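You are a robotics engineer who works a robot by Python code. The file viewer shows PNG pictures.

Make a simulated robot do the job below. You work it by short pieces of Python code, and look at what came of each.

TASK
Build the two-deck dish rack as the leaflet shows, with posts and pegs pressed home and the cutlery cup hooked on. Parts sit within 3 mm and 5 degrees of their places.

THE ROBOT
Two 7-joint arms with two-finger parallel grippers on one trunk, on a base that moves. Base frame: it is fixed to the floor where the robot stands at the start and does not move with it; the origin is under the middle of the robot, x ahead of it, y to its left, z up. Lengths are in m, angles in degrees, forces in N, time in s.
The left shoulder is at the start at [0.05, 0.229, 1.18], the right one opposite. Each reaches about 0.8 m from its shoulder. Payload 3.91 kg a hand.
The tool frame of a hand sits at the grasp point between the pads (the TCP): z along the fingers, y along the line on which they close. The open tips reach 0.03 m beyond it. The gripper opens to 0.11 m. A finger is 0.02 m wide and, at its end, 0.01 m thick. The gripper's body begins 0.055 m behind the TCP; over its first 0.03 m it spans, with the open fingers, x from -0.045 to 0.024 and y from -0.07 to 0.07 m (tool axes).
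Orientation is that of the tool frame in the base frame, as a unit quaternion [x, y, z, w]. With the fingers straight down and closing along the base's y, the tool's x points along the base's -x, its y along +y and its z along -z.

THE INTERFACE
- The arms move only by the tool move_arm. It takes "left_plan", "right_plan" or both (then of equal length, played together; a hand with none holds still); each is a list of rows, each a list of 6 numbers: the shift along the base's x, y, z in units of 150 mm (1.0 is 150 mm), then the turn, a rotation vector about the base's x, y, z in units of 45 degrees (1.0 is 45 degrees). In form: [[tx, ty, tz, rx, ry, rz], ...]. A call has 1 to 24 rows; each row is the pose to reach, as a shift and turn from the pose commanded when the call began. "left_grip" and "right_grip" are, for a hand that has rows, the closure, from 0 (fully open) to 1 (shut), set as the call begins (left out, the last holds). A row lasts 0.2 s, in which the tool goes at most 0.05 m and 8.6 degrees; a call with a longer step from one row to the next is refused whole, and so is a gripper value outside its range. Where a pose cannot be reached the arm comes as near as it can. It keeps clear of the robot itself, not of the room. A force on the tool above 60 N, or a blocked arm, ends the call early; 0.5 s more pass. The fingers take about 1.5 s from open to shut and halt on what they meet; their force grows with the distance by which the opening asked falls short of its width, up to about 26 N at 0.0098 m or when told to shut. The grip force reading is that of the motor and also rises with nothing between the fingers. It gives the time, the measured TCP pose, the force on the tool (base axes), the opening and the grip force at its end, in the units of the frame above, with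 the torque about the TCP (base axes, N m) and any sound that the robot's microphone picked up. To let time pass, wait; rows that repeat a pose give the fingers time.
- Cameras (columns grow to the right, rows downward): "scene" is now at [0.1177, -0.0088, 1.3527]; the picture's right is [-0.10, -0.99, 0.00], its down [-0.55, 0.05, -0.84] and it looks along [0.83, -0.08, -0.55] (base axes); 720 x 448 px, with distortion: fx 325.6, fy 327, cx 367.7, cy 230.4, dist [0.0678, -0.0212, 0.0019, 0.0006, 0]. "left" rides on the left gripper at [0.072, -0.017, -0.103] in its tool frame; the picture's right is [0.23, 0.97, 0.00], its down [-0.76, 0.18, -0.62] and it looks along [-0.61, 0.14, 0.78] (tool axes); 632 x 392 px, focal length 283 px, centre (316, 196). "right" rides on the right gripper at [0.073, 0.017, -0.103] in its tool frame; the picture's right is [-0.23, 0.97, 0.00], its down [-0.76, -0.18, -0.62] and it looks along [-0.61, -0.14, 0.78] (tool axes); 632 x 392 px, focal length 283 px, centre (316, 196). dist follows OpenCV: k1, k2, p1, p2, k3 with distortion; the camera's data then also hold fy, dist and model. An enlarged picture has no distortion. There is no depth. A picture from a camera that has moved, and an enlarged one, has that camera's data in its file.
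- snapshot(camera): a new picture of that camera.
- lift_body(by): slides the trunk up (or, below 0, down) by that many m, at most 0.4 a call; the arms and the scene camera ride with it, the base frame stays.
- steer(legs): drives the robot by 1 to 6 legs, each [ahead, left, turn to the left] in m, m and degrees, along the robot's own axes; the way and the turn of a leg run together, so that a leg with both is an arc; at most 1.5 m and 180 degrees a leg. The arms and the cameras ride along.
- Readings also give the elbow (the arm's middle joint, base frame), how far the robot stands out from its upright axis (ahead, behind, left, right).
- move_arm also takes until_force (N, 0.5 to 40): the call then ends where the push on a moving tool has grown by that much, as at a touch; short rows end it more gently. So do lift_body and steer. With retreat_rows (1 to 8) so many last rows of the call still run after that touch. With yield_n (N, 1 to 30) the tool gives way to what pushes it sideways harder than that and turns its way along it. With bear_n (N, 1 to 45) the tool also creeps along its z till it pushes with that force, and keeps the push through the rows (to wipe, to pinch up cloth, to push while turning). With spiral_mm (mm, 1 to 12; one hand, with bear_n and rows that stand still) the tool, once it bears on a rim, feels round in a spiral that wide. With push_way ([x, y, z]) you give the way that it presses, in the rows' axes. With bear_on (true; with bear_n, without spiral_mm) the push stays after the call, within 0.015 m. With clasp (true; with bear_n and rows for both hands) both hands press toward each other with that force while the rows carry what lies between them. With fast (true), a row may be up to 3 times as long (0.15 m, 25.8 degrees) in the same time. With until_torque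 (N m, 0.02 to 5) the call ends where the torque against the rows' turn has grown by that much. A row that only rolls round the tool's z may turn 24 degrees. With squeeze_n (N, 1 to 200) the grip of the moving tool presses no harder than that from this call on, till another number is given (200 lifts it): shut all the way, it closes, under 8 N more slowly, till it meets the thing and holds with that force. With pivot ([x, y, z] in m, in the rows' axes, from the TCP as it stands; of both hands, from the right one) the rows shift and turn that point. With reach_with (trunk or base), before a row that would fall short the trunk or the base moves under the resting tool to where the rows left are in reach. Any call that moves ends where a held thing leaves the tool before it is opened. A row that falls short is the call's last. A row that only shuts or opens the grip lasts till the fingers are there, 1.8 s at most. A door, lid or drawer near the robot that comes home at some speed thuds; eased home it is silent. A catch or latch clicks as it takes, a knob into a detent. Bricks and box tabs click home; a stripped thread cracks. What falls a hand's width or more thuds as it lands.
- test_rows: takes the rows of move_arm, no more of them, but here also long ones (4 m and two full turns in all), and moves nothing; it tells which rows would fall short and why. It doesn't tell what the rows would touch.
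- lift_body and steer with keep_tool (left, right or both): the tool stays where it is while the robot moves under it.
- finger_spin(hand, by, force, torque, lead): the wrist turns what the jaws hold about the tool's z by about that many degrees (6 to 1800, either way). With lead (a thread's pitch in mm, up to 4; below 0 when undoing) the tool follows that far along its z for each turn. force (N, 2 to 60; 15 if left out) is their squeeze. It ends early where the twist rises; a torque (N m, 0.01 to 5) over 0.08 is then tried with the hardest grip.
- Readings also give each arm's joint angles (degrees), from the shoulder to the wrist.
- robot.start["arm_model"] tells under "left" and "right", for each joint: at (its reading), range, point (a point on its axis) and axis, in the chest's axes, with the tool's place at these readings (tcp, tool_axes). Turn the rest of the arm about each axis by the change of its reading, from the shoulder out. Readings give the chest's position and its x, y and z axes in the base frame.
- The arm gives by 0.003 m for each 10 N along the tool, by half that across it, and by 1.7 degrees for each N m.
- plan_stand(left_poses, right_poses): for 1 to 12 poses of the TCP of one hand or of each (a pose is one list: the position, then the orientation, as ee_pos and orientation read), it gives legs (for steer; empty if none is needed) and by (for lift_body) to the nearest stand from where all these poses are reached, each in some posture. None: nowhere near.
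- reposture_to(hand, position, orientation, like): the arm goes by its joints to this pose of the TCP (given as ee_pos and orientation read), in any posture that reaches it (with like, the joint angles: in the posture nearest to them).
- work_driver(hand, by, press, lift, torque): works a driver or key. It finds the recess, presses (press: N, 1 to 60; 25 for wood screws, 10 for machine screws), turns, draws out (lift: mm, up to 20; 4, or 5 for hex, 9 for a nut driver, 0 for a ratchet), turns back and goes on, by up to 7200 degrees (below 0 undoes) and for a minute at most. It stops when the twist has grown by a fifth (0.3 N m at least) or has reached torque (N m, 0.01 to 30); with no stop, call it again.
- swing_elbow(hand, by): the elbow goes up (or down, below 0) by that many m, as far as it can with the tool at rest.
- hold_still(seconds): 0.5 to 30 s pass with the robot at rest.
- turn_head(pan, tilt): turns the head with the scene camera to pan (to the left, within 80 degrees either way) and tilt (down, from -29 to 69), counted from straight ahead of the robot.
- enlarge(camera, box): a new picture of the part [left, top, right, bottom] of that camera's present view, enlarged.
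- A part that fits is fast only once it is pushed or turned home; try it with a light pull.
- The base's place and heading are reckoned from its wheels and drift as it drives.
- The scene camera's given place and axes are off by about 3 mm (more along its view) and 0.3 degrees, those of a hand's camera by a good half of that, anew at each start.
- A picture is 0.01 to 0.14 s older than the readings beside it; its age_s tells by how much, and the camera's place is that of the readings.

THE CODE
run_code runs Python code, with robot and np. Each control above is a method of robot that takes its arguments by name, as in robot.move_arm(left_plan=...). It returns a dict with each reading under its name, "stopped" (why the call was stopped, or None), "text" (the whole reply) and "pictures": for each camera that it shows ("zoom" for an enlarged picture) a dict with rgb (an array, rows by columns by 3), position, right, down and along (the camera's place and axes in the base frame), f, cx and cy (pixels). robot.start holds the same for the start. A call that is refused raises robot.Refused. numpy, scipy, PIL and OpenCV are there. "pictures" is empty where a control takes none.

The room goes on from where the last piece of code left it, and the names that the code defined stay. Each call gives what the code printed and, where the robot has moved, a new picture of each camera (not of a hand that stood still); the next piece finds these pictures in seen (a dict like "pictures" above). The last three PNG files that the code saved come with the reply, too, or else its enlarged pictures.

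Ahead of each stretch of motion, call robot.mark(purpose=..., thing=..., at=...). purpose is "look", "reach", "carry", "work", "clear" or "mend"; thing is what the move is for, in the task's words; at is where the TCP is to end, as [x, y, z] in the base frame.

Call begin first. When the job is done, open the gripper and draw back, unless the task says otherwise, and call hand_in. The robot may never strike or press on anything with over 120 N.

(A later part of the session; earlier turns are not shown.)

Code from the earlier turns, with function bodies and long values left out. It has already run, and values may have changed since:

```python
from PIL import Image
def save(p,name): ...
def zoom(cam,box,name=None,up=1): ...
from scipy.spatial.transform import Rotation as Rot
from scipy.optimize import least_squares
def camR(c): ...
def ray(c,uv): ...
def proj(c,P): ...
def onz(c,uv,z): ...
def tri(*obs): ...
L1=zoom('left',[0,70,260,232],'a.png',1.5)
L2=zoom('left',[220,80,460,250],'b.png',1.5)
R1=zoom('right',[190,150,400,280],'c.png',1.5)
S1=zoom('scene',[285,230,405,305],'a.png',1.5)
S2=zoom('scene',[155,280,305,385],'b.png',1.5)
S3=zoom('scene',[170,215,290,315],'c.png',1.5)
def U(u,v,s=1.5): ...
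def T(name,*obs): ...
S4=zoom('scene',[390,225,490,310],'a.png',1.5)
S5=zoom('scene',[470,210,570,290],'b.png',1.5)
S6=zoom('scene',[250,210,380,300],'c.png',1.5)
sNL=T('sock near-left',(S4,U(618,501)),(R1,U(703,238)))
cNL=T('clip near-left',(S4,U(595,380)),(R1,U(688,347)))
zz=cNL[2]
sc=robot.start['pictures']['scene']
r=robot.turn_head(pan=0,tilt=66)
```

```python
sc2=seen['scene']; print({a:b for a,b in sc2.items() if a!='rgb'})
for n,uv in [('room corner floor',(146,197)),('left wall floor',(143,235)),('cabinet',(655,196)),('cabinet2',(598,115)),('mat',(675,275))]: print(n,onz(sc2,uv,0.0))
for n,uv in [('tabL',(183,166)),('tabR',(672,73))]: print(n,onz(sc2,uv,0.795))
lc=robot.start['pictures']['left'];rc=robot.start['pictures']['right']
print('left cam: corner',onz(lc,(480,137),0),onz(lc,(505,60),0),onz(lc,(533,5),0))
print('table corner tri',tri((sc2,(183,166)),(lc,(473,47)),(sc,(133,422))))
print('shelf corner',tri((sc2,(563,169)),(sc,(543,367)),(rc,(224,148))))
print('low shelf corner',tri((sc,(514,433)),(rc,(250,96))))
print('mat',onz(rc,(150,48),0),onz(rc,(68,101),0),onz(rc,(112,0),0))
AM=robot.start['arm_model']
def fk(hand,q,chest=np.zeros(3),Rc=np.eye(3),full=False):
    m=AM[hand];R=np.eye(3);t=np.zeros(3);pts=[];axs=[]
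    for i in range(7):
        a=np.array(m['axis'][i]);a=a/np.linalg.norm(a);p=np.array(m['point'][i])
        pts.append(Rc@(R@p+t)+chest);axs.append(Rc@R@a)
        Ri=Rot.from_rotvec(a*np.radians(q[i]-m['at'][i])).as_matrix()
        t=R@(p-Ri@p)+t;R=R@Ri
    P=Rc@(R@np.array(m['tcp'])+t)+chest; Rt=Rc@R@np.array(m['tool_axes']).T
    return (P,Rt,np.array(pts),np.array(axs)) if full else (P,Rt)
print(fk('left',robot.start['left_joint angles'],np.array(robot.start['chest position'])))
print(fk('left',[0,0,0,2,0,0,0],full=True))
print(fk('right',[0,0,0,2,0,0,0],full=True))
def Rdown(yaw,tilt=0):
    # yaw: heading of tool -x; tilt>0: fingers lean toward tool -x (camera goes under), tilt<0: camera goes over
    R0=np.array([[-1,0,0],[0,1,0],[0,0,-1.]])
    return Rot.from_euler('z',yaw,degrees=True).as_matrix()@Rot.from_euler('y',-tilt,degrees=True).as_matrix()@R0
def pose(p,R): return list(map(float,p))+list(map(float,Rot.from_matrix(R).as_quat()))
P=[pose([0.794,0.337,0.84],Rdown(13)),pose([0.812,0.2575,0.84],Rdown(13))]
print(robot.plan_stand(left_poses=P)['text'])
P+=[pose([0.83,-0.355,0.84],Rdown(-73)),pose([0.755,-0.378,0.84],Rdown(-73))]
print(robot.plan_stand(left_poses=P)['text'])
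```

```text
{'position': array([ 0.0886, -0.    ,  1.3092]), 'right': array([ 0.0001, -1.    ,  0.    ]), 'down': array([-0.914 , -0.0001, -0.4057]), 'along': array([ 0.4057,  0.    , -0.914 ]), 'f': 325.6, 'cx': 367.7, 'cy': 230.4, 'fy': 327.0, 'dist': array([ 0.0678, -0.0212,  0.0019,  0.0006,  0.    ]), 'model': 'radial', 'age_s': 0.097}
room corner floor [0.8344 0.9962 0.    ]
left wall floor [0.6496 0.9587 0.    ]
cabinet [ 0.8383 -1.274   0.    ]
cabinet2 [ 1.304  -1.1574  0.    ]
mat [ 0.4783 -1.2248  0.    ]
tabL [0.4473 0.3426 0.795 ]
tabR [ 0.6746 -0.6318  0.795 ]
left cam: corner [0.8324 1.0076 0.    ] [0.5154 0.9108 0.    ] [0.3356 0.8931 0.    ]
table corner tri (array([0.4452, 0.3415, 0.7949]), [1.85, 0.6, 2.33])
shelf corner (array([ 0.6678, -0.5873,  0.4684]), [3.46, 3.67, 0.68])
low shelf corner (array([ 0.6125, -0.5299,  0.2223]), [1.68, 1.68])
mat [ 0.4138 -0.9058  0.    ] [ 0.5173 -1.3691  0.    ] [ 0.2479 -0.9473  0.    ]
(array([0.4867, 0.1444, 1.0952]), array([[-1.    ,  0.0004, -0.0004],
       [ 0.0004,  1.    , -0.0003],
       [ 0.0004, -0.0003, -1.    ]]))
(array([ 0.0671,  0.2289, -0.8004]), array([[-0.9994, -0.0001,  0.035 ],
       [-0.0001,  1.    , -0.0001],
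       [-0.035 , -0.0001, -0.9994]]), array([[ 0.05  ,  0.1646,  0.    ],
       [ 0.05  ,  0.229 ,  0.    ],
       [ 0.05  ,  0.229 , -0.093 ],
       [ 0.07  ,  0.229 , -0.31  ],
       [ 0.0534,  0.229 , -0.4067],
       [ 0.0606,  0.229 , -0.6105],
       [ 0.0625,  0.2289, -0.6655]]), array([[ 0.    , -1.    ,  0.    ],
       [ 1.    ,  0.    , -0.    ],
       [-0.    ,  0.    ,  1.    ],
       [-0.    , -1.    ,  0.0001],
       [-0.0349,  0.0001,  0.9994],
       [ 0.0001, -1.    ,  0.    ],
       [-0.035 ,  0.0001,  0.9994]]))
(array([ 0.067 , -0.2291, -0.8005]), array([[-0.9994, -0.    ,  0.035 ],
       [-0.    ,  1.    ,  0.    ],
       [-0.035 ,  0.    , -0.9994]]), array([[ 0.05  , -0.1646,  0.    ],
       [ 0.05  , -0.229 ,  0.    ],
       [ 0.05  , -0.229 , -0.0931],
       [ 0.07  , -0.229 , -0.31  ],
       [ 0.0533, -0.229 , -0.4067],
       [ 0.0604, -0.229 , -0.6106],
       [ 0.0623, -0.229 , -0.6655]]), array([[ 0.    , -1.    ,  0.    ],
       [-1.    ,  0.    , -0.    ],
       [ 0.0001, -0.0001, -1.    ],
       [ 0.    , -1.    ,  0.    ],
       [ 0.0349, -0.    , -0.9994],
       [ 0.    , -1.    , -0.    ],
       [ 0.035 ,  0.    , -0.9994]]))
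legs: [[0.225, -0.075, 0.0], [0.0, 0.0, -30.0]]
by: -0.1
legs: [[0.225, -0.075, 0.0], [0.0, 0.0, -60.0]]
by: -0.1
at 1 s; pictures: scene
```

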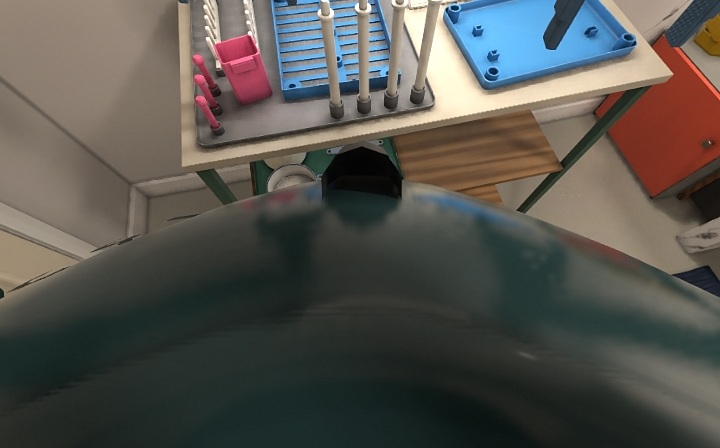

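```python
uh=np.array([np.cos(np.radians(13.2)),np.sin(np.radians(13.2)),0]);vh=np.array([-uh[1],uh[0],0])
def TF(u,v,z): return uh*u+vh*v+np.array([0,0,z])
for u in (0.8,0.9,0.95,1.0):
    r=robot.plan_stand(left_poses=[pose(TF(u,-0.1,1.05),Rdown(13))])
    print(u,r['text'].replace('\n',' '))
for u in (0.75,0.8,0.85,0.9):
    r=robot.plan_stand(left_poses=[pose(TF(u,0.1,0.9),Rdown(13))],right_poses=[pose(TF(u,-0.36,0.9),Rdown(13))])
    print('both',u,r['text'].replace('\n',' '))
Ra=zoom('right',[200,0,600,200],'a.png',1.5)
Sa=zoom('scene',[380,60,700,260],'b.png',1.5)
```

```text
0.8 legs: [[0.225, -0.075, 0.0], [0.0, 0.0, -15.0]] by: 0.0
0.9 legs: [[0.225, -0.075, 0.0], [0.0, 0.0, -60.0]] by: 0.0
0.95 legs: [[0.225, -0.075, 0.0], [0.0, 0.0, -60.0]] by: 0.0
1.0 legs: [[0.225, -0.075, 0.0], [0.0, 0.0, -60.0]] by: 0.0
both 0.75 legs: [[0.225, -0.075, 0.0], [0.0, 0.0, 15.0]] by: -0.1
both 0.8 legs: [[0.225, -0.075, 0.0], [0.0, 0.0, 15.0]] by: -0.1
both 0.85 legs: None by: None
both 0.9 legs: None by: None
at 1 s; pictures: scene, a.png, b.png
```

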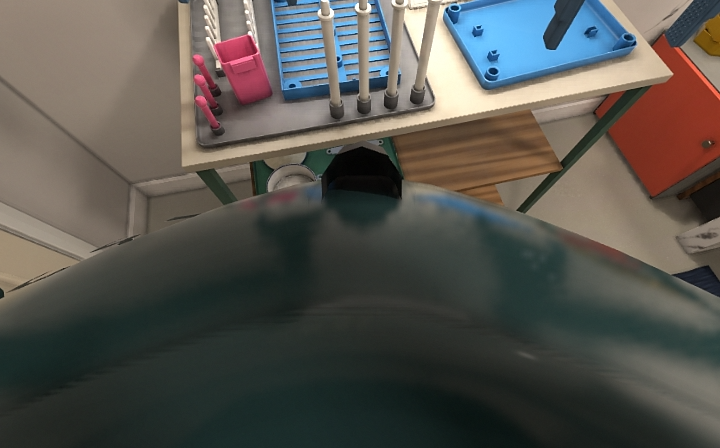

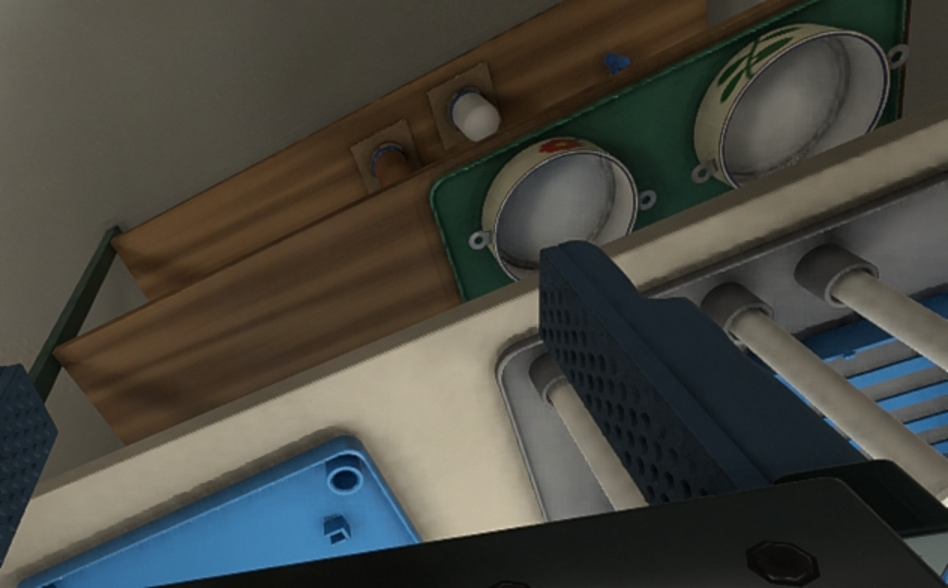

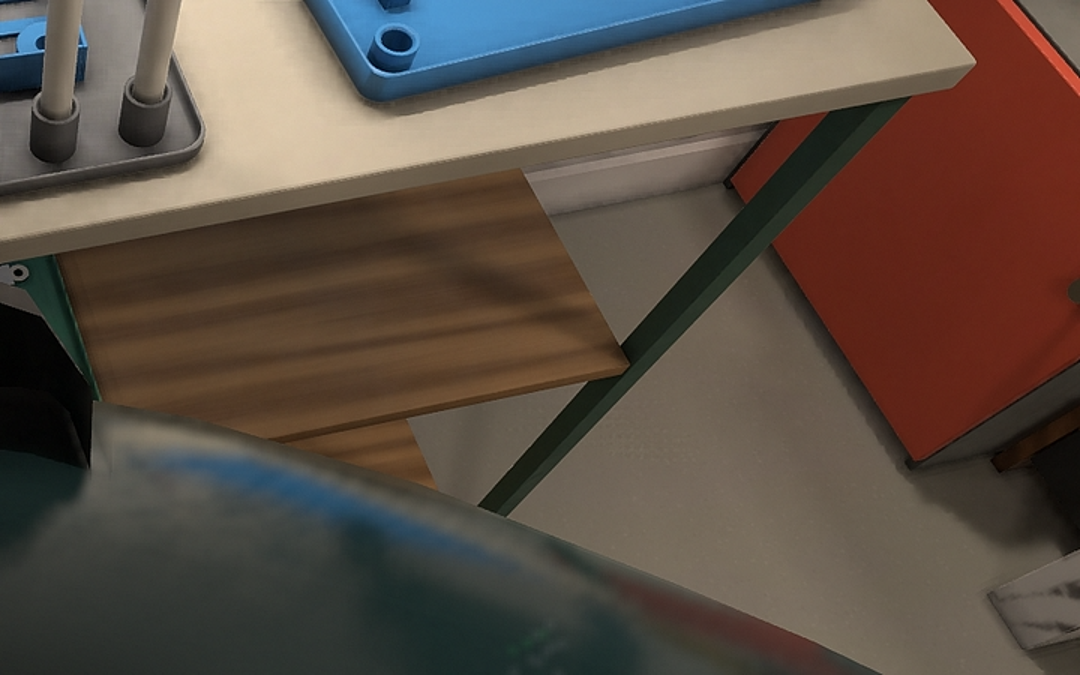

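```python
ST=dict(r)  # placeholder
def arc_leg(state,xy,heading):
    x,y,h=state['robot x, y, heading']
    d=np.array(xy[:2])-np.array([x,y]); th=np.radians(heading-h)
    a=-np.radians(h)-th/2
    b=np.array([[np.cos(a),-np.sin(a)],[np.sin(a),np.cos(a)]])@d/np.sinc(th/2/np.pi)
    return [float(b[0]),float(b[1]),float(heading-h)]
leg=arc_leg(robot.start,TF(0.175,-0.26,0),-31.8);print(leg)
robot.mark(purpose='reach',thing='first comb',at=[0.812,0.2575,0.84])
r=robot.steer(legs=[leg]);print(r['text'])
r=robot.turn_head(pan=26,tilt=31);print(r['text'])
last=r
```

```text
[0.2803031325835722, -0.14488396688947705, -31.8]
t: 3.8
left_ee_pos: [0.7194, -0.3437, 1.0953]
left_orientation: [0.271, 0.962, 0.0, -0.001]
left_force: [-0.6, -0.4, -0.4]
left_moment: [0.01, -0.01, 0.0]
left_gripper_width: 0.1101
left_gripper_force: 0.0
left_joint angles: [102.9, 33.8, -89.2, 90.6, -79.1, 97.8, -122.4]
left_elbow: [0.6964, -0.0461, 1.2402]
right_ee_pos: [0.4421, -0.6339, 1.1036]
right_orientation: [0.272, 0.962, 0.0, 0.0]
right_force: [0.7, 0.9, -0.6]
right_moment: [0.0, 0.0, 0.02]
right_gripper_width: 0.11
right_gripper_force: 0.1
right_joint angles: [82.4, 53.7, -58.4, 112.6, -84.2, 115.2, -121.0]
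right_elbow: [0.1921, -0.7403, 1.1654]
trunk travel left (down, up): [-0.4, 0.103]
robot x, y, heading: [0.2285, -0.2093, -31.7]
stands out: [0.535, 0.295, 0.446, 0.54]
chest position: [0.2281, -0.2121, 1.1796]
chest axes: [[0.8521, -0.5233, -0.0002], [0.5233, 0.8521, 0.0002], [0.0001, -0.0003, 1.0]]
head pan, tilt: [0.0, 66.1]
t: 5.2
left_ee_pos: [0.7195, -0.3439, 1.0953]
left_orientation: [0.271, 0.962, 0.0, -0.001]
left_force: [-0.3, -0.1, -0.1]
left_moment: [0.0, -0.04, -0.01]
left_gripper_width: 0.1101
left_gripper_force: 0.1
left_joint angles: [102.9, 33.8, -89.2, 90.6, -79.1, 97.8, -122.4]
left_elbow: [0.6961, -0.0471, 1.2384]
right_ee_pos: [0.4422, -0.6341, 1.1038]
right_orientation: [0.272, 0.962, 0.0, 0.0]
right_force: [-0.4, 0.1, 0.6]
right_moment: [0.02, 0.01, 0.03]
right_gripper_width: 0.11
right_gripper_force: 0.2
right_joint angles: [82.4, 53.7, -58.4, 112.6, -84.2, 115.2, -121.1]
right_elbow: [0.1921, -0.7403, 1.1654]
trunk travel left (down, up): [-0.4, 0.103]
robot x, y, heading: [0.2287, -0.2097, -31.7]
stands out: [0.534, 0.295, 0.447, 0.54]
chest position: [0.2283, -0.2122, 1.1796]
chest axes: [[0.852, -0.5235, 0.0], [0.5235, 0.852, 0.0], [0.0, 0.0, 1.0]]
head pan, tilt: [26.0, 31.1]
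at 5 s; pictures: scene, right, left
```

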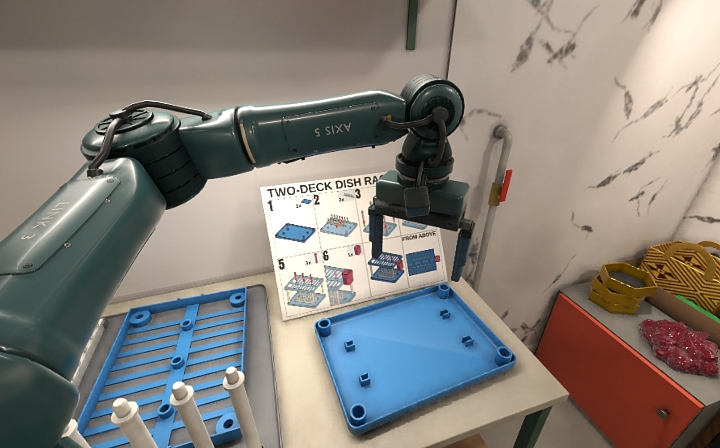

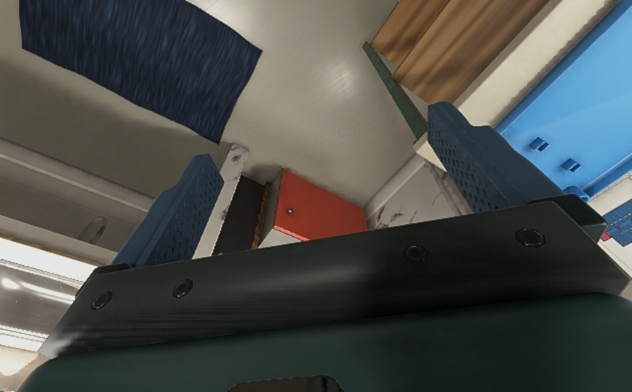

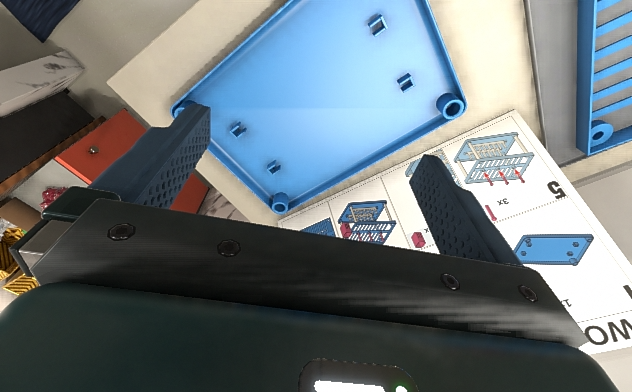

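```python
from PIL import ImageDraw
CAM={k:v for k,v in seen.items()}
SZ={'scene':(720,448),'left':(632,392),'right':(632,392)}
def zat(cam,P=None,uv=None,mag=6.0,c=None):
    c=c or CAM[cam]
    if uv is None: uv=proj(c,P)
    W,H=SZ[cam];w=W/mag;h=H/mag
    l=float(np.clip(uv[0]-w/2,0,W-w));t=float(np.clip(uv[1]-h/2,0,H-h))
    z=robot.enlarge(camera=cam,box=[int(round(l)),int(round(t)),int(round(l+w)),int(round(t+h))])['pictures']['zoom']
    z['cam']=cam
    return z
def crop(z,uv,half=50,up=4):
    # returns a camera dict for an upscaled crop about uv
    x0=int(round(uv[0]))-half;y0=int(round(uv[1]))-half
    im=Image.fromarray(np.asarray(z['rgb']).astype('uint8')).crop((x0,y0,x0+2*half,y0+2*half)).resize((2*half*up,2*half*up),Image.BICUBIC)
    c=dict(z);c['rgb']=np.array(im);c['f']=z['f']*up;c['cx']=(z['cx']-x0)*up;c['cy']=(z['cy']-y0)*up
    return c
def montage(cs,name,cols=4):
    h,w=cs[0]['rgb'].shape[:2];rows=(len(cs)+cols-1)//cols
    M=Image.new('RGB',(w*cols,h*rows));out=[]
    for i,c in enumerate(cs):
        x,y=(i%cols)*w,(i//cols)*h
        M.paste(Image.fromarray(np.asarray(c['rgb']).astype('uint8')),(x,y))
        d=dict(c);d['cx']=c['cx']+x;d['cy']=c['cy']+y;out.append(d)
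    M.save(name);return out
sp={'NL':(358,411),'FL':(323,324),'FR':(444,288),'NR':(505,352),'cNL':(364,379),'cFL':(350,346),'cFR':(445,314),'cNR':(467,341)}
lp={'FL':(453,107),'FR':(280,207),'NR':(181,110),'cNL':(378,25),'cFL':(405,82),'cFR':(274,167),'cNR':(237,129)}
A={};B={}
for k,uv in sp.items():
    P=onz(CAM['scene'],uv,0.82);z=zat('scene',P);A[k]=(z,proj(z,P))
for k,uv in lp.items():
    P=onz(CAM['left'],uv,0.82);z=zat('left',P);B[k]=(z,proj(z,P))
MA=dict(zip(A,montage([crop(z,uv,54,3) for z,uv in A.values()],'a.png')))
MB=dict(zip(B,montage([crop(z,uv,80,2) for z,uv in B.values()],'b.png')))
for k in lp: print(k,tri((CAM['scene'],sp[k]),(CAM['left'],lp[k])))
```

```text
FL (array([ 0.846 , -0.1892,  0.8236]), [0.87, 0.87])
FR (array([ 0.9401, -0.4831,  0.8182]), [0.71, 0.71])
NR (array([ 0.7279, -0.5286,  0.8457]), [0.21, 0.21])
cNL (array([ 0.7213, -0.2659,  0.8089]), [0.47, 0.47])
cFL (array([ 0.7984, -0.2436,  0.8066]), [0.35, 0.35])
cFR (array([ 0.866 , -0.4637,  0.8074]), [0.48, 0.48])
cNR (array([ 0.7857, -0.4856,  0.8118]), [1.82, 1.82])
at 5 s; pictures: a.png, b.png
```

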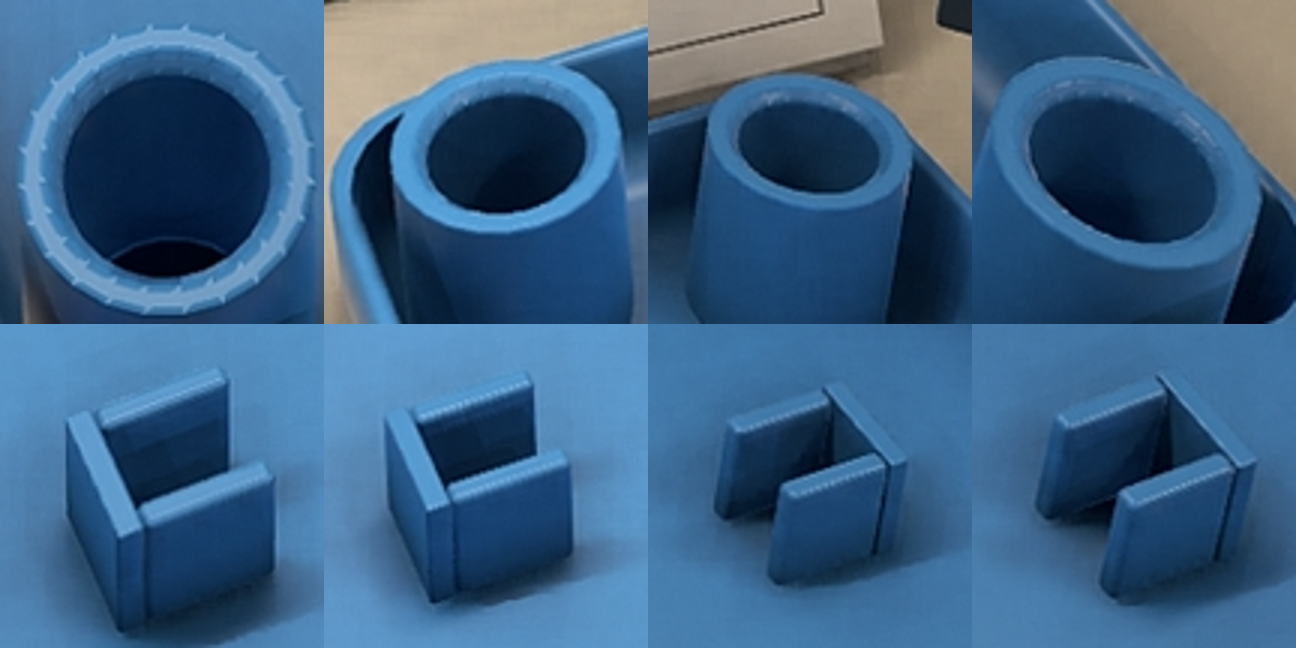

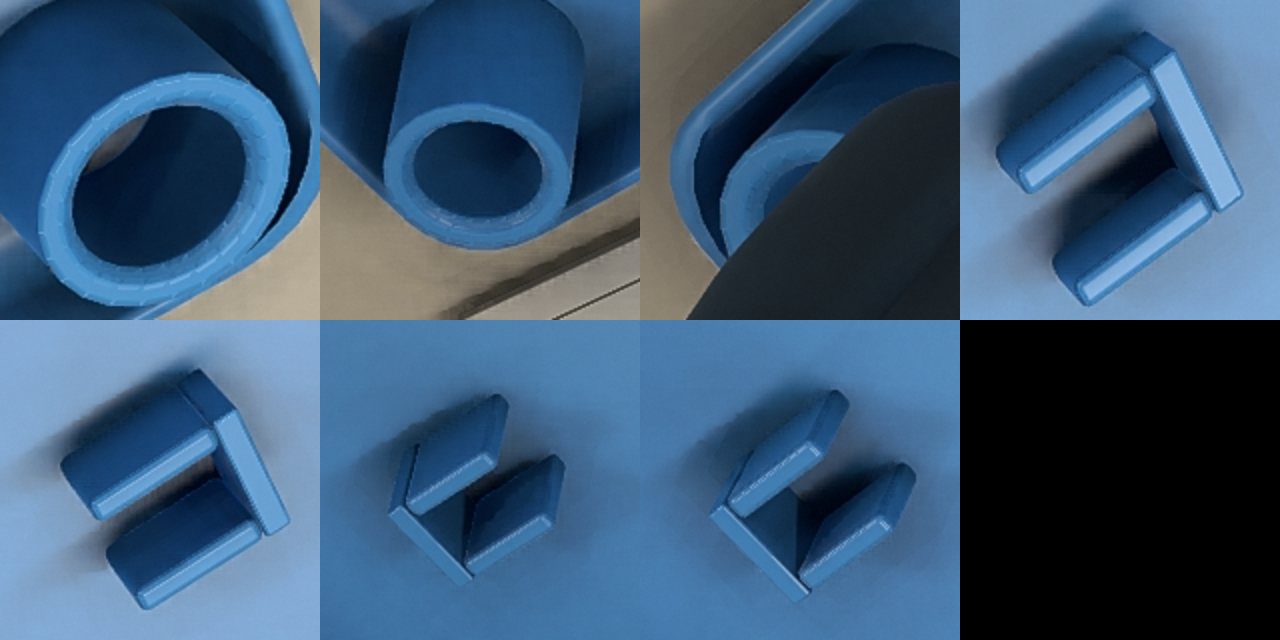

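```python
OBS=[]
def ob(c,cam,stand,name,uv,sig=None):
    OBS.append(dict(c={k:v for k,v in c.items() if k!='rgb'},cam=cam,stand=stand,name=name,uv=np.array(uv,float),sig=sig or 0.0004))
for k,uv in {'NL':(167.5,171),'FL':(506,147.5),'FR':(810,141.5),'NR':(1126,163.5)}.items(): ob(MA[k],'scene','A',k,uv)
for k,uv in {'FL':(164.5,189),'FR':(478,176.5)}.items(): ob(MB[k],'left','A',k,uv)
D={'cNL':[((105,474),(1199,129)),((263,469),(1026,182)),((219,374),(1084,294))],
   'cFL':[((418.5,460),(252,471)),((561,456),(97,509)),((524,377),(143,598))],
   'cFR':[((864,425),(431,544)),((786,490),(488,458)),((730,426),(549,520))],
   'cNR':[((1206,419),(760,554)),((1127,494),(816,449)),((1061,421),(884,523))]}
for k,v in D.items():
    for s,(a,b) in zip(('e','n','f'),v):
        ob(MA[k],'scene','A',k+s,a);ob(MB[k],'left','A',k+s,b)
# start views
ob(S4,'scene','0','NL',U(618,501),.0007);ob(R1,'right','0','NL',U(703,238),.0007);ob(S4,'scene','0','FL',U(285,131),.0007);ob(S5,'scene','0','NR',U(789,397),.0007)
for n,a,b in [('post1',(S1,U(141,212)),(L1,U(688,416))),('post3',(S1,U(692,104)),(L1,U(186,414))),
 ('peg1',(S2,U(181,381)),(L2,U(768,148))),('peg2',(S2,U(204,246)),(L2,U(735,274))),('peg3',(S2,U(224,127)),(L2,U(706,382))),
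 ('dNL',(S2,U(780,227)),(L2,U(334,235))),('ds1',(S1,U(249,506)),(L2,U(118,335))),
 ('c1t1',(S3,U(303,447)),(L2,U(636,478))),('c1t2',(S3,U(312,385)),(L2,U(626,526))),('c2t1',(S3,U(566,394)),(L2,U(463,478))),('c2t2',(S3,U(566,336)),(L2,U(460,526)))]:
    ob(a[0],'scene','0',n,a[1],.0008);ob(b[0],'left','0',n,b[1],.0008)
ob(S1,'scene','0','post2',U(425,156),.0007);ob(S1,'scene','0','post4',U(948,55),.0007)
ob(S6,'scene','0','dFR',U(674,127),.0007);ob(S6,'scene','0','ds3',U(441,235),.0007)
sp={'post2':(119,404),'post3':(179,387),'post4':(231,372),'dFR':(238,294),'dFL':(140,314),'ds3':(187,322),'ds2':(177,360),'ds1':(164,411)}
A={k:(lambda z,P:(z,proj(z,P)))(zat('scene',uv=uv),onz(CAM['scene'],uv,0.9)) for k,uv in sp.items()}
MA2=dict(zip(A,montage([crop(z,uv,80,2) for z,uv in A.values()],'a.png')))
zR=zat('right',uv=(555,155),mag=5);save(zR,'b.png')
zL=zat('left',uv=(600,128),mag=6);save(zL,'c.png')
```

```text
at 5 s; pictures: a.png, b.png, c.png
```

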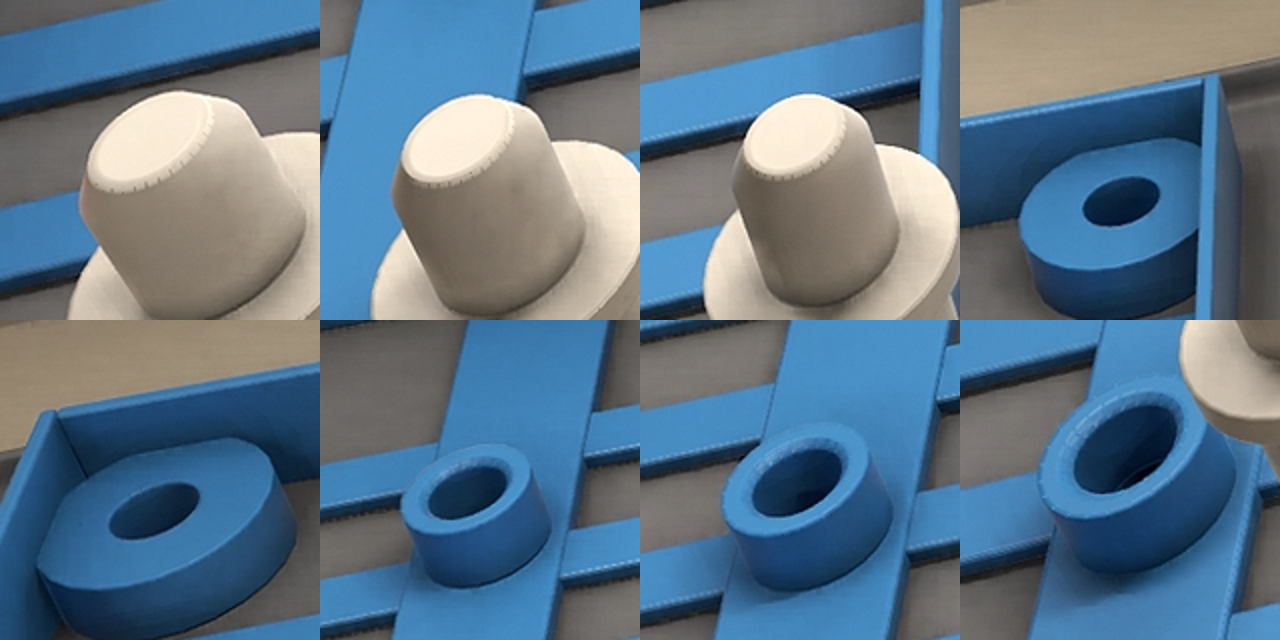

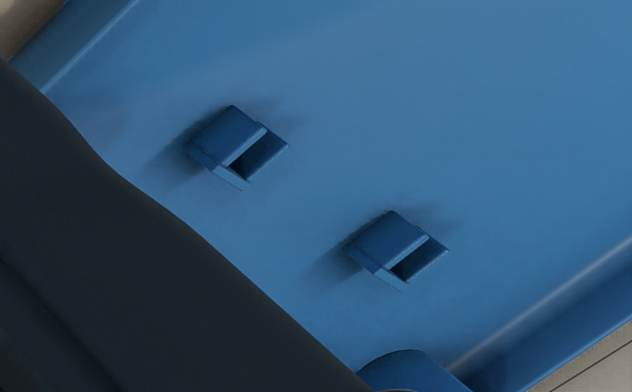

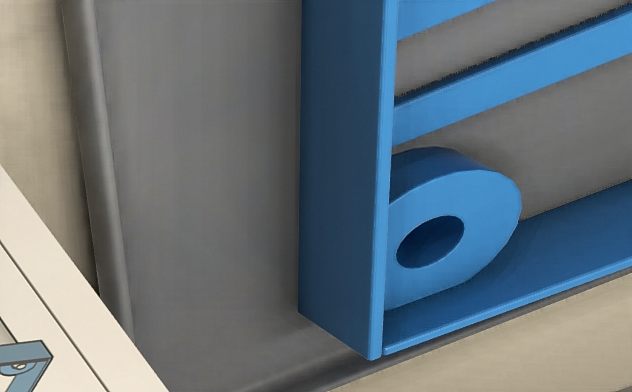

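```python
for k,uv in {'post2':(149,139),'post3':(458,139),'post4':(795,135),'dFR':(1121,202),'dFL':(154,511),'ds3':(468,488),'ds2':(796,479),'ds1':(1124,446)}.items(): ob(MA2[k],'scene','A',k,uv)
ob(zL,'left','A','dFR',(430.5,241.5))
ob(zR,'right','A','cNRe',(232,177),.001);ob(zR,'right','A','cFRe',(390,279),.001)
CORR={'scene':np.zeros(6),'left':np.zeros(6),'right':np.zeros(6)};STAND={}
REF='A'
def fix(c,cam=None,stand=None,corr=None,st=None):
    cam=cam or c['cam'];w=(corr or CORR)[cam];R=camR(c)
    pos=np.array(c['position'],float)+R.T@w[:3];R=Rot.from_rotvec(w[3:]).as_matrix()@R
    st=STAND if st is None else st
    if stand is not None and stand in st:
        s=st[stand];Rz=Rot.from_rotvec([0,0,s[2]]).as_matrix();p0=np.array([0.23,-0.21,0])
        pos=Rz@(pos-p0)+p0+np.array([s[0],s[1],0]);R=R@Rz.T
    d=dict(c);d.update(position=pos,right=R[0],down=R[1],along=R[2]);return d
PTS={}
ZGROUPS=[['NL','FL','FR','NR'],[a+b for a in('cNL','cFL','cFR','cNR') for b in 'enf'],['ds1','ds2','ds3'],['dNL','dFR','dFL'],['post1','post2','post3','post4'],['peg1','peg2','peg3'],['c1t1','c1t2','c2t1','c2t2']]
def bundle(verbose=True,show=None):
    names=sorted({o['name'] for o in OBS});stands=sorted({o['stand'] for o in OBS}-{REF});cams=list(CORR)
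    X0=[]
    for n in names:
        oo=[o for o in OBS if o['name']==n]
        if n in PTS: X0.append(PTS[n])
        elif len(oo)>1: X0.append(tri(*[(o['c'],o['uv']) for o in oo])[0])
        else: X0.append(onz(oo[0]['c'],oo[0]['uv'],0.82))
    x0=np.concatenate([np.concatenate([CORR[c] for c in cams]),np.concatenate([STAND.get(s,np.zeros(3)) for s in stands]),np.ravel(X0)])
    idx={n:i for i,n in enumerate(names)}
    R0=np.array([camR(o['c']) for o in OBS]);P0=np.array([o['c']['position'] for o in OBS],float)
    dirs=np.array([R0[i]@ray(o['c'],o['uv'])[1] for i,o in enumerate(OBS)]);xy=dirs[:,:2]/dirs[:,2:]
    ci=np.array([cams.index(o['cam']) for o in OBS]);si=np.array([stands.index(o['stand'])+1 if o['stand']!=REF else 0 for o in OBS]);pi=np.array([idx[o['name']] for o in OBS]);sg=np.array([o['sig'] for o in OBS])
    p0=np.array([0.23,-0.21,0])
    def unpack(x): return x[:18].reshape(3,6),np.vstack([np.zeros(3),x[18:18+3*len(stands)].reshape(-1,3)]),x[18+3*len(stands):].reshape(-1,3)
    def res(x):
        W,S,X=unpack(x);s=S[si];Y=X[pi]-p0-np.c_[s[:,:2],np.zeros(len(s))]
        Y=Rot.from_rotvec(np.c_[np.zeros((len(s),2)),-s[:,2]]).apply(Y)+p0
        q=np.einsum('nij,nj->ni',R0,Y-P0)-W[ci,:3];q=Rot.from_rotvec(W[ci,3:]).apply(q)
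        r=[((q[:,:2]/q[:,2:]-xy)/sg[:,None]).ravel()]
        for i,c in enumerate(cams):
            k=1 if c=='scene' else .6
            r.append(W[i]/(k*np.array([.002,.002,.004,.004,.004,.004])))
        r.append((S[1:]/np.array([.01,.01,.015])).ravel())
        for g in ZGROUPS:
            ii=[idx[n] for n in g if n in idx]
            if len(ii)>1: r.append((X[ii,2]-X[ii,2].mean())/0.0002)
        return np.concatenate(r)
    sol=least_squares(res,x0,loss='soft_l1',f_scale=2,x_scale=0.001)
    W,S,X=unpack(sol.x);cov=np.linalg.pinv(sol.jac.T@sol.jac);sd=np.sqrt(np.diag(cov))
    for i,c in enumerate(cams): CORR[c]=W[i].copy()
    STAND.clear()
    for i,s in enumerate(stands): STAND[s]=S[i+1].copy()
    for n in names: PTS[n]=X[idx[n]].copy()
    if verbose:
        rr=sol.fun[:2*len(OBS)].reshape(-1,2);print('rms',np.sqrt((rr**2).mean()))
        for o,e in zip(OBS,rr):
            if np.linalg.norm(e)>3: print(' outlier',o['name'],o['cam'],o['stand'],e)
        for i,c in enumerate(cams): print(c,W[i,:3]*1000,np.degrees(W[i,3:]),'sd',sd[6*i:6*i+3]*1000)
        for s in stands: print('stand',s,STAND[s][:2]*1000,np.degrees(STAND[s][2]))
        SD=unpack(sd)[2]
        for n in (show or names): print(n,PTS[n],(SD[idx[n]]*1000).round(1))
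bundle()
sA=fix(CAM['scene'],'scene');s0=fix(sc,'scene','0')
for n,a,b in [('TL',(260,187),(355,136)),('BL',(283,321),(371,242))]:
    P,e=tri((sA,a),(s0,b));print('leaflet',n,P,e,'u,v',P@uh,P@vh)
P=onz(sA,(447,281),0.795);print('BR',P,P@uh,P@vh)
P,e=tri((sA,(411,50)),(s0,(476,25)));print('bracket',P,e,P@uh,P@vh)
```

```text
rms 0.5119342410653787
scene [ 0.8176 -0.6887 -1.6076] [-0.0626 -0.0673 -0.0609] sd [0.9719 1.2085 0.9849]
left [-0.8149 -0.8531 -0.9642] [-0.048  -0.0311  0.0489] sd [0.8283 1.0073 1.8276]
right [-0.2363  0.4981  2.1739] [0.0906 0.0395 0.1044] sd [0.9854 1.0281 1.777 ]
stand 0 [0.7817 0.3951] 0.15033950814858202
FL [ 0.8431 -0.1925  0.8314] [2.2 0.9 2.5]
FR [ 0.9313 -0.4798  0.8314] [2.7 1.3 2.5]
NL [ 0.6512 -0.2513  0.8314] [1.5 0.7 2.5]
NR [ 0.7391 -0.5384  0.8314] [2.  1.4 2.5]
c1t1 [0.6869 0.3079 0.8712] [2.5 2.5 3.2]
c1t2 [0.7174 0.3152 0.8712] [2.8 2.5 3.2]
c2t1 [0.7053 0.2309 0.8712] [2.6 2.1 3.2]
c2t2 [0.7358 0.2381 0.8712] [2.9 2.1 3.2]
cFLe [ 0.7939 -0.237   0.8191] [2.  0.8 2.5]
cFLf [ 0.8041 -0.2499  0.8191] [2.1 0.9 2.5]
cFLn [ 0.7927 -0.2534  0.8191] [2.  0.8 2.5]
cFRe [ 0.8653 -0.4705  0.8191] [2.4 1.2 2.5]
cFRf [ 0.8667 -0.4538  0.8191] [2.4 1.2 2.5]
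cFRn [ 0.8552 -0.4576  0.8191] [2.4 1.2 2.5]
cNLe [ 0.7173 -0.2603  0.8191] [1.7 0.8 2.5]
cNLf [ 0.7277 -0.2734  0.819 ] [1.8 0.8 2.5]
cNLn [ 0.7164 -0.2769  0.819 ] [1.8 0.8 2.5]
cNRe [ 0.7889 -0.494   0.8191] [2.1 1.2 2.5]
cNRf [ 0.79   -0.4776  0.8191] [2.1 1.2 2.5]
cNRn [ 0.7788 -0.4809  0.8191] [2.1 1.2 2.5]
dFL [0.9212 0.2097 0.818 ] [2.6 2.1 2.6]
dFR [0.9584 0.0127 0.818 ] [2.7 1.5 2.6]
dNL [0.6259 0.1525 0.818 ] [1.6 1.7 2.6]
ds1 [0.6977 0.0645 0.8235] [1.7 1.4 2.6]
ds2 [0.7914 0.0824 0.8235] [2.1 1.6 2.6]
ds3 [0.885  0.1001 0.8235] [2.5 1.7 2.6]
peg1 [0.5208 0.2834 0.8878] [1.3 2.1 2.6]
peg2 [0.5688 0.2946 0.8878] [1.5 2.2 2.6]
peg3 [0.6175 0.3059 0.8878] [1.7 2.2 2.6]
post1 [0.5691 0.0605 1.0165] [1.3 1.3 2. ]
post2 [0.5817 0.0069 1.0165] [1.3 1.2 2. ]
post3 [ 0.5942 -0.0468  1.0165] [1.3 1.  1.9]
post4 [ 0.6068 -0.1003  1.0164] [1.4 0.9 2. ]
leaflet TL [ 1.0312 -0.0647  1.0682] [1.93, 1.93] u,v 0.9892206892292551 -0.2984456910787917
leaflet BL [ 0.8903 -0.0967  0.8011] [1.76, 1.76] u,v 0.8447021111882492 -0.29747490071946603
BR [ 0.9934 -0.5117  0.795 ] 0.850308728383945 -0.7250568355375152
bracket [ 1.1652 -0.4141  1.3206] [0.08, 0.08] 1.0398576305283416 -0.6692161505144543
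at 5 s; pictures: none, as the robot has not moved
```

```python
from scipy.spatial.transform import Slerp
from scipy.interpolate import PchipInterpolator
def cur(hand='left',r=None):
    r=r or last
    return np.array(r[hand+'_ee_pos'],float),Rot.from_quat(r[hand+'_orientation']).as_matrix()
def yaw_of(R): return np.degrees(np.arctan2(-R[1,0],-R[0,0]))
CMD={}
def sync(hand='left'):
    CMD[hand]=cur(hand)
def path_rows(way,n=None,vmax=0.045,wmax=8.2,ease=True):
    # way: list of [dx,dy,dz,rx,ry,rz] (m, deg) from the start; one flowing path through them
    W=np.vstack([np.zeros(6),np.array(way,float)])
    seg=np.maximum(np.linalg.norm(np.diff(W[:,:3],axis=0),axis=1)/vmax,np.linalg.norm(np.diff(W[:,3:],axis=0),axis=1)/wmax)+1e-6
    s=np.r_[0,np.cumsum(seg)];f=PchipInterpolator(s,W) if len(W)>2 else (lambda t:W[0]+np.outer(t/s[-1],W[1]))
    tt=np.linspace(0,s[-1],600);Q=f(tt)
    d=np.maximum(np.linalg.norm(np.diff(Q[:,:3],axis=0),axis=1)/vmax,np.linalg.norm(np.diff(Q[:,3:],axis=0),axis=1)/wmax)+1e-12
    a=np.r_[0,np.cumsum(d)];tot=a[-1]
    for m in ([n] if n else range(1,200)):
        w=np.ones(m)
        if ease:
            for i,k in enumerate((0.45,0.8)):
                if i<m: w[i]=min(w[i],k)
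            for i,k in enumerate((0.3,0.65)):
                if i<m: w[-1-i]=min(w[-1-i],k)
        if w.sum()>=tot: break
    t=np.interp(np.cumsum(w)/w.sum()*tot,a,tt);Q=f(t);Q[-1]=W[-1]
    return np.c_[Q[:,:3]/0.15,Q[:,3:]/45]
def rel(p,R=None,dyaw=None,hand='left'):
    p0,R0=CMD[hand]
    if R is None: rv=np.array([0,0,dyaw or 0.])
    else:
        rv=np.degrees(Rot.from_matrix(R@R0.T).as_rotvec())
    return np.r_[np.array(p)-p0,rv]
def brief(r,hand='left'):
    p,R=cur(hand,r)
    print('t',r['t'],'stopped:',r['stopped'],'| pos',p,'yaw %.2f'%yaw_of(R),'z-axis',R[:,2],'\n  F',r[hand+'_force'],'M',r[hand+'_moment'],'w',r[hand+'_gripper_width'],'gf',r[hand+'_gripper_force'],'\n  q',r[hand+'_joint angles'],'elbow',r[hand+'_elbow'],'chest',r['chest position'])
    known=('t:','left_','right_','trunk travel','robot x','stands out','chest','head pan')
    for l in r['text'].split('\n'):
        if not l.startswith(known) or 'mean' in l: print('  >',l)
def run(rows,hand='left',grip=None,quiet=False,**kw):
    global last
    rows=np.array(rows,float);a={hand+'_plan':rows.tolist()}
    if grip is not None: a[hand+'_grip']=float(grip)
    r=robot.move_arm(**a,**kw);last=r
    if r['stopped'] is None and not any(k in kw for k in('bear_n','yield_n','pivot')):
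        p0,R0=CMD[hand];CMD[hand]=(p0+rows[-1,:3]*0.15,Rot.from_rotvec(np.radians(rows[-1,3:]*45)).as_matrix()@R0)
    else: sync(hand)
    for k,v in r['pictures'].items(): CAM[k]=v
    if not quiet: brief(r,hand)
    return r
def ik_track(rows,hand='left',q=None,start=None,chest=None):
    q=np.array(last[hand+'_joint angles'] if q is None else q,float);p0,R0=start or CMD[hand]
    ch,Rc=chest or (np.array(last['chest position']),np.array(last['chest axes']).T);out=[]
    for row in np.array(rows):
        p=p0+row[:3]*.15;R=Rot.from_rotvec(np.radians(row[3:]*45)).as_matrix()@R0
        for it in range(30):
            P,Rt,pts,ax=fk(hand,q,ch,Rc,True);e=np.r_[p-P,Rot.from_matrix(R@Rt.T).as_rotvec()*.3]
            if np.linalg.norm(e)<1e-5:break
            J=np.vstack([np.cross(ax,P-pts).T,ax.T*.3]);q=q+np.degrees(J.T@np.linalg.solve(J@J.T+1e-4*np.eye(6),e))*0.7
        out.append((q.copy(),pts[3],np.linalg.norm(e)))
    return out
def gw(w): return 1-w/0.11
sync()
p0,R0=CMD['left'];y0=yaw_of(R0);print(p0,y0)
rows=path_rows([rel(TF(0.73,-0.27,1.10),dyaw=65),rel(TF(0.80,-0.04,1.07),R=Rdown(105))]);print(len(rows))
print(robot.test_rows(left_plan=rows.tolist())['text'])
allr=path_rows([rel(TF(0.73,-0.27,1.10),dyaw=65),rel(TF(0.80,-0.04,1.07),dyaw=105-y0),rel(TF(0.84,0.066,0.95),dyaw=193-y0),rel(TF(0.84,0.066,0.85),dyaw=193-y0)])
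for q,e,err in ik_track(allr)[::3]: print(q.round(0),e,round(err,4))
```

```text
[ 0.7195 -0.3439  1.0953] -31.46559388520627
19
every row is in reach
[ 103.   36.  -89.   92.  -79.   98. -120.] [ 0.6954 -0.0336  1.2399] 0.0
[ 105.   52.  -90.  100.  -78.  100. -104.] [0.6825 0.0486 1.2341] 0.0
[107.  67. -91. 105. -79. 102. -90.] [0.6509 0.1214 1.2215] 0.0
[109.  80. -91. 106. -82. 106. -78.] [0.6091 0.1764 1.204 ] 0.0
[110.  92. -91. 103. -86. 109. -68.] [0.5626 0.2156 1.1832] 0.0
[110.  99. -91.  97. -91. 109. -59.] [0.5286 0.2349 1.1689] 0.0
[110. 102. -92.  91. -94. 108. -44.] [0.5137 0.2416 1.1632] 0.0
[109. 104. -93.  86. -96. 105. -26.] [0.5069 0.2443 1.1606] 0.0
[108. 105. -96.  81. -97. 101.  -7.] [0.5031 0.2456 1.1589] 0.0
[ 107.  105. -103.   76.  -95.   93.   12.] [0.5014 0.2462 1.1572] 0.0
[ 104.  100. -125.   69.  -85.   69.   13.] [0.5213 0.2379 1.1587] 0.0
at 5 s; pictures: scene
```

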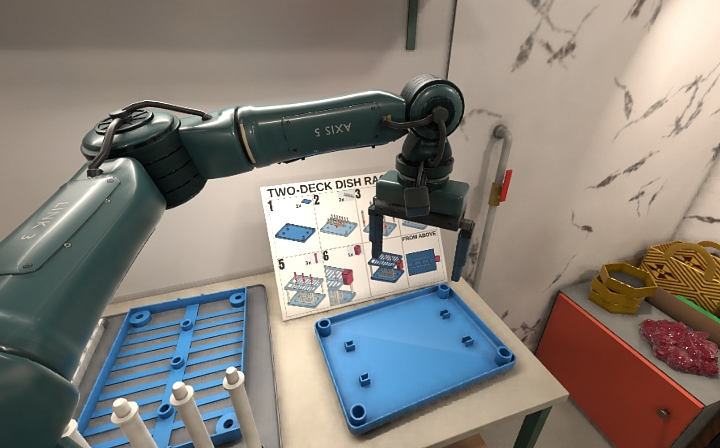

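```python
robot.mark(purpose='reach',thing='first comb',at=[0.803,0.254,0.84])
r=run(rows)
```

```text
t 9.5 stopped: None | pos [0.7862 0.1452 1.0695] yaw 105.11 z-axis [-0.0004  0.0028 -1.    ] 
  F [-0.6, -1.0, -0.4] M [0.01, -0.02, -0.02] w 0.1101 gf 0.1 
  q [103.4, 101.4, -85.7, 93.8, -91.7, 107.6, -51.4] elbow [0.5177, 0.2376, 1.1691] chest [0.2285, -0.2108, 1.1778]
  > left joints allow a turn about the tool's z of: [120.0, -220.0]
at 9 s; pictures: scene, left
```

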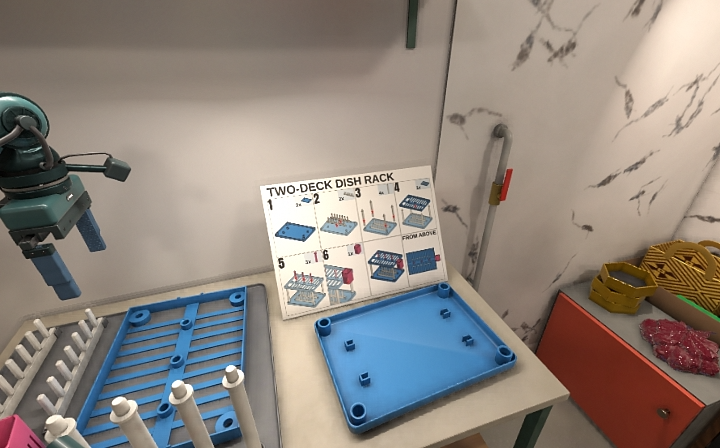

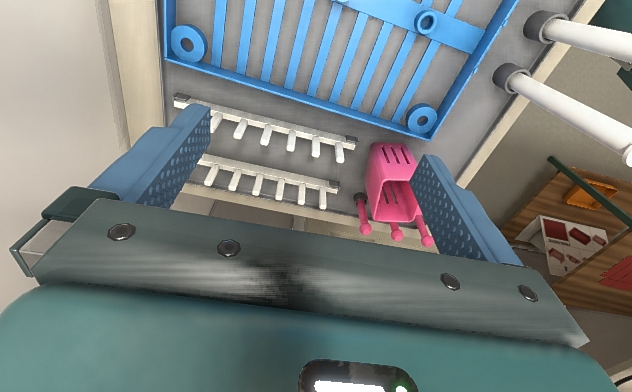

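```python
Z1=zoom('left',[205,100,365,200],'a.png',2)
Z2=zoom('scene',[0,300,170,420],'b.png',1.5)
Z3=zoom('left',[335,135,515,255],'c.png',2)
print(CAM['scene']['position'],CAM['scene']['along'],sA['position'])
```

```text
[ 0.3424 -0.2356  1.3562] [ 0.8523 -0.0826 -0.5165] [ 0.3413 -0.2363  1.3576]
at 9 s; pictures: a.png, b.png, c.png
```

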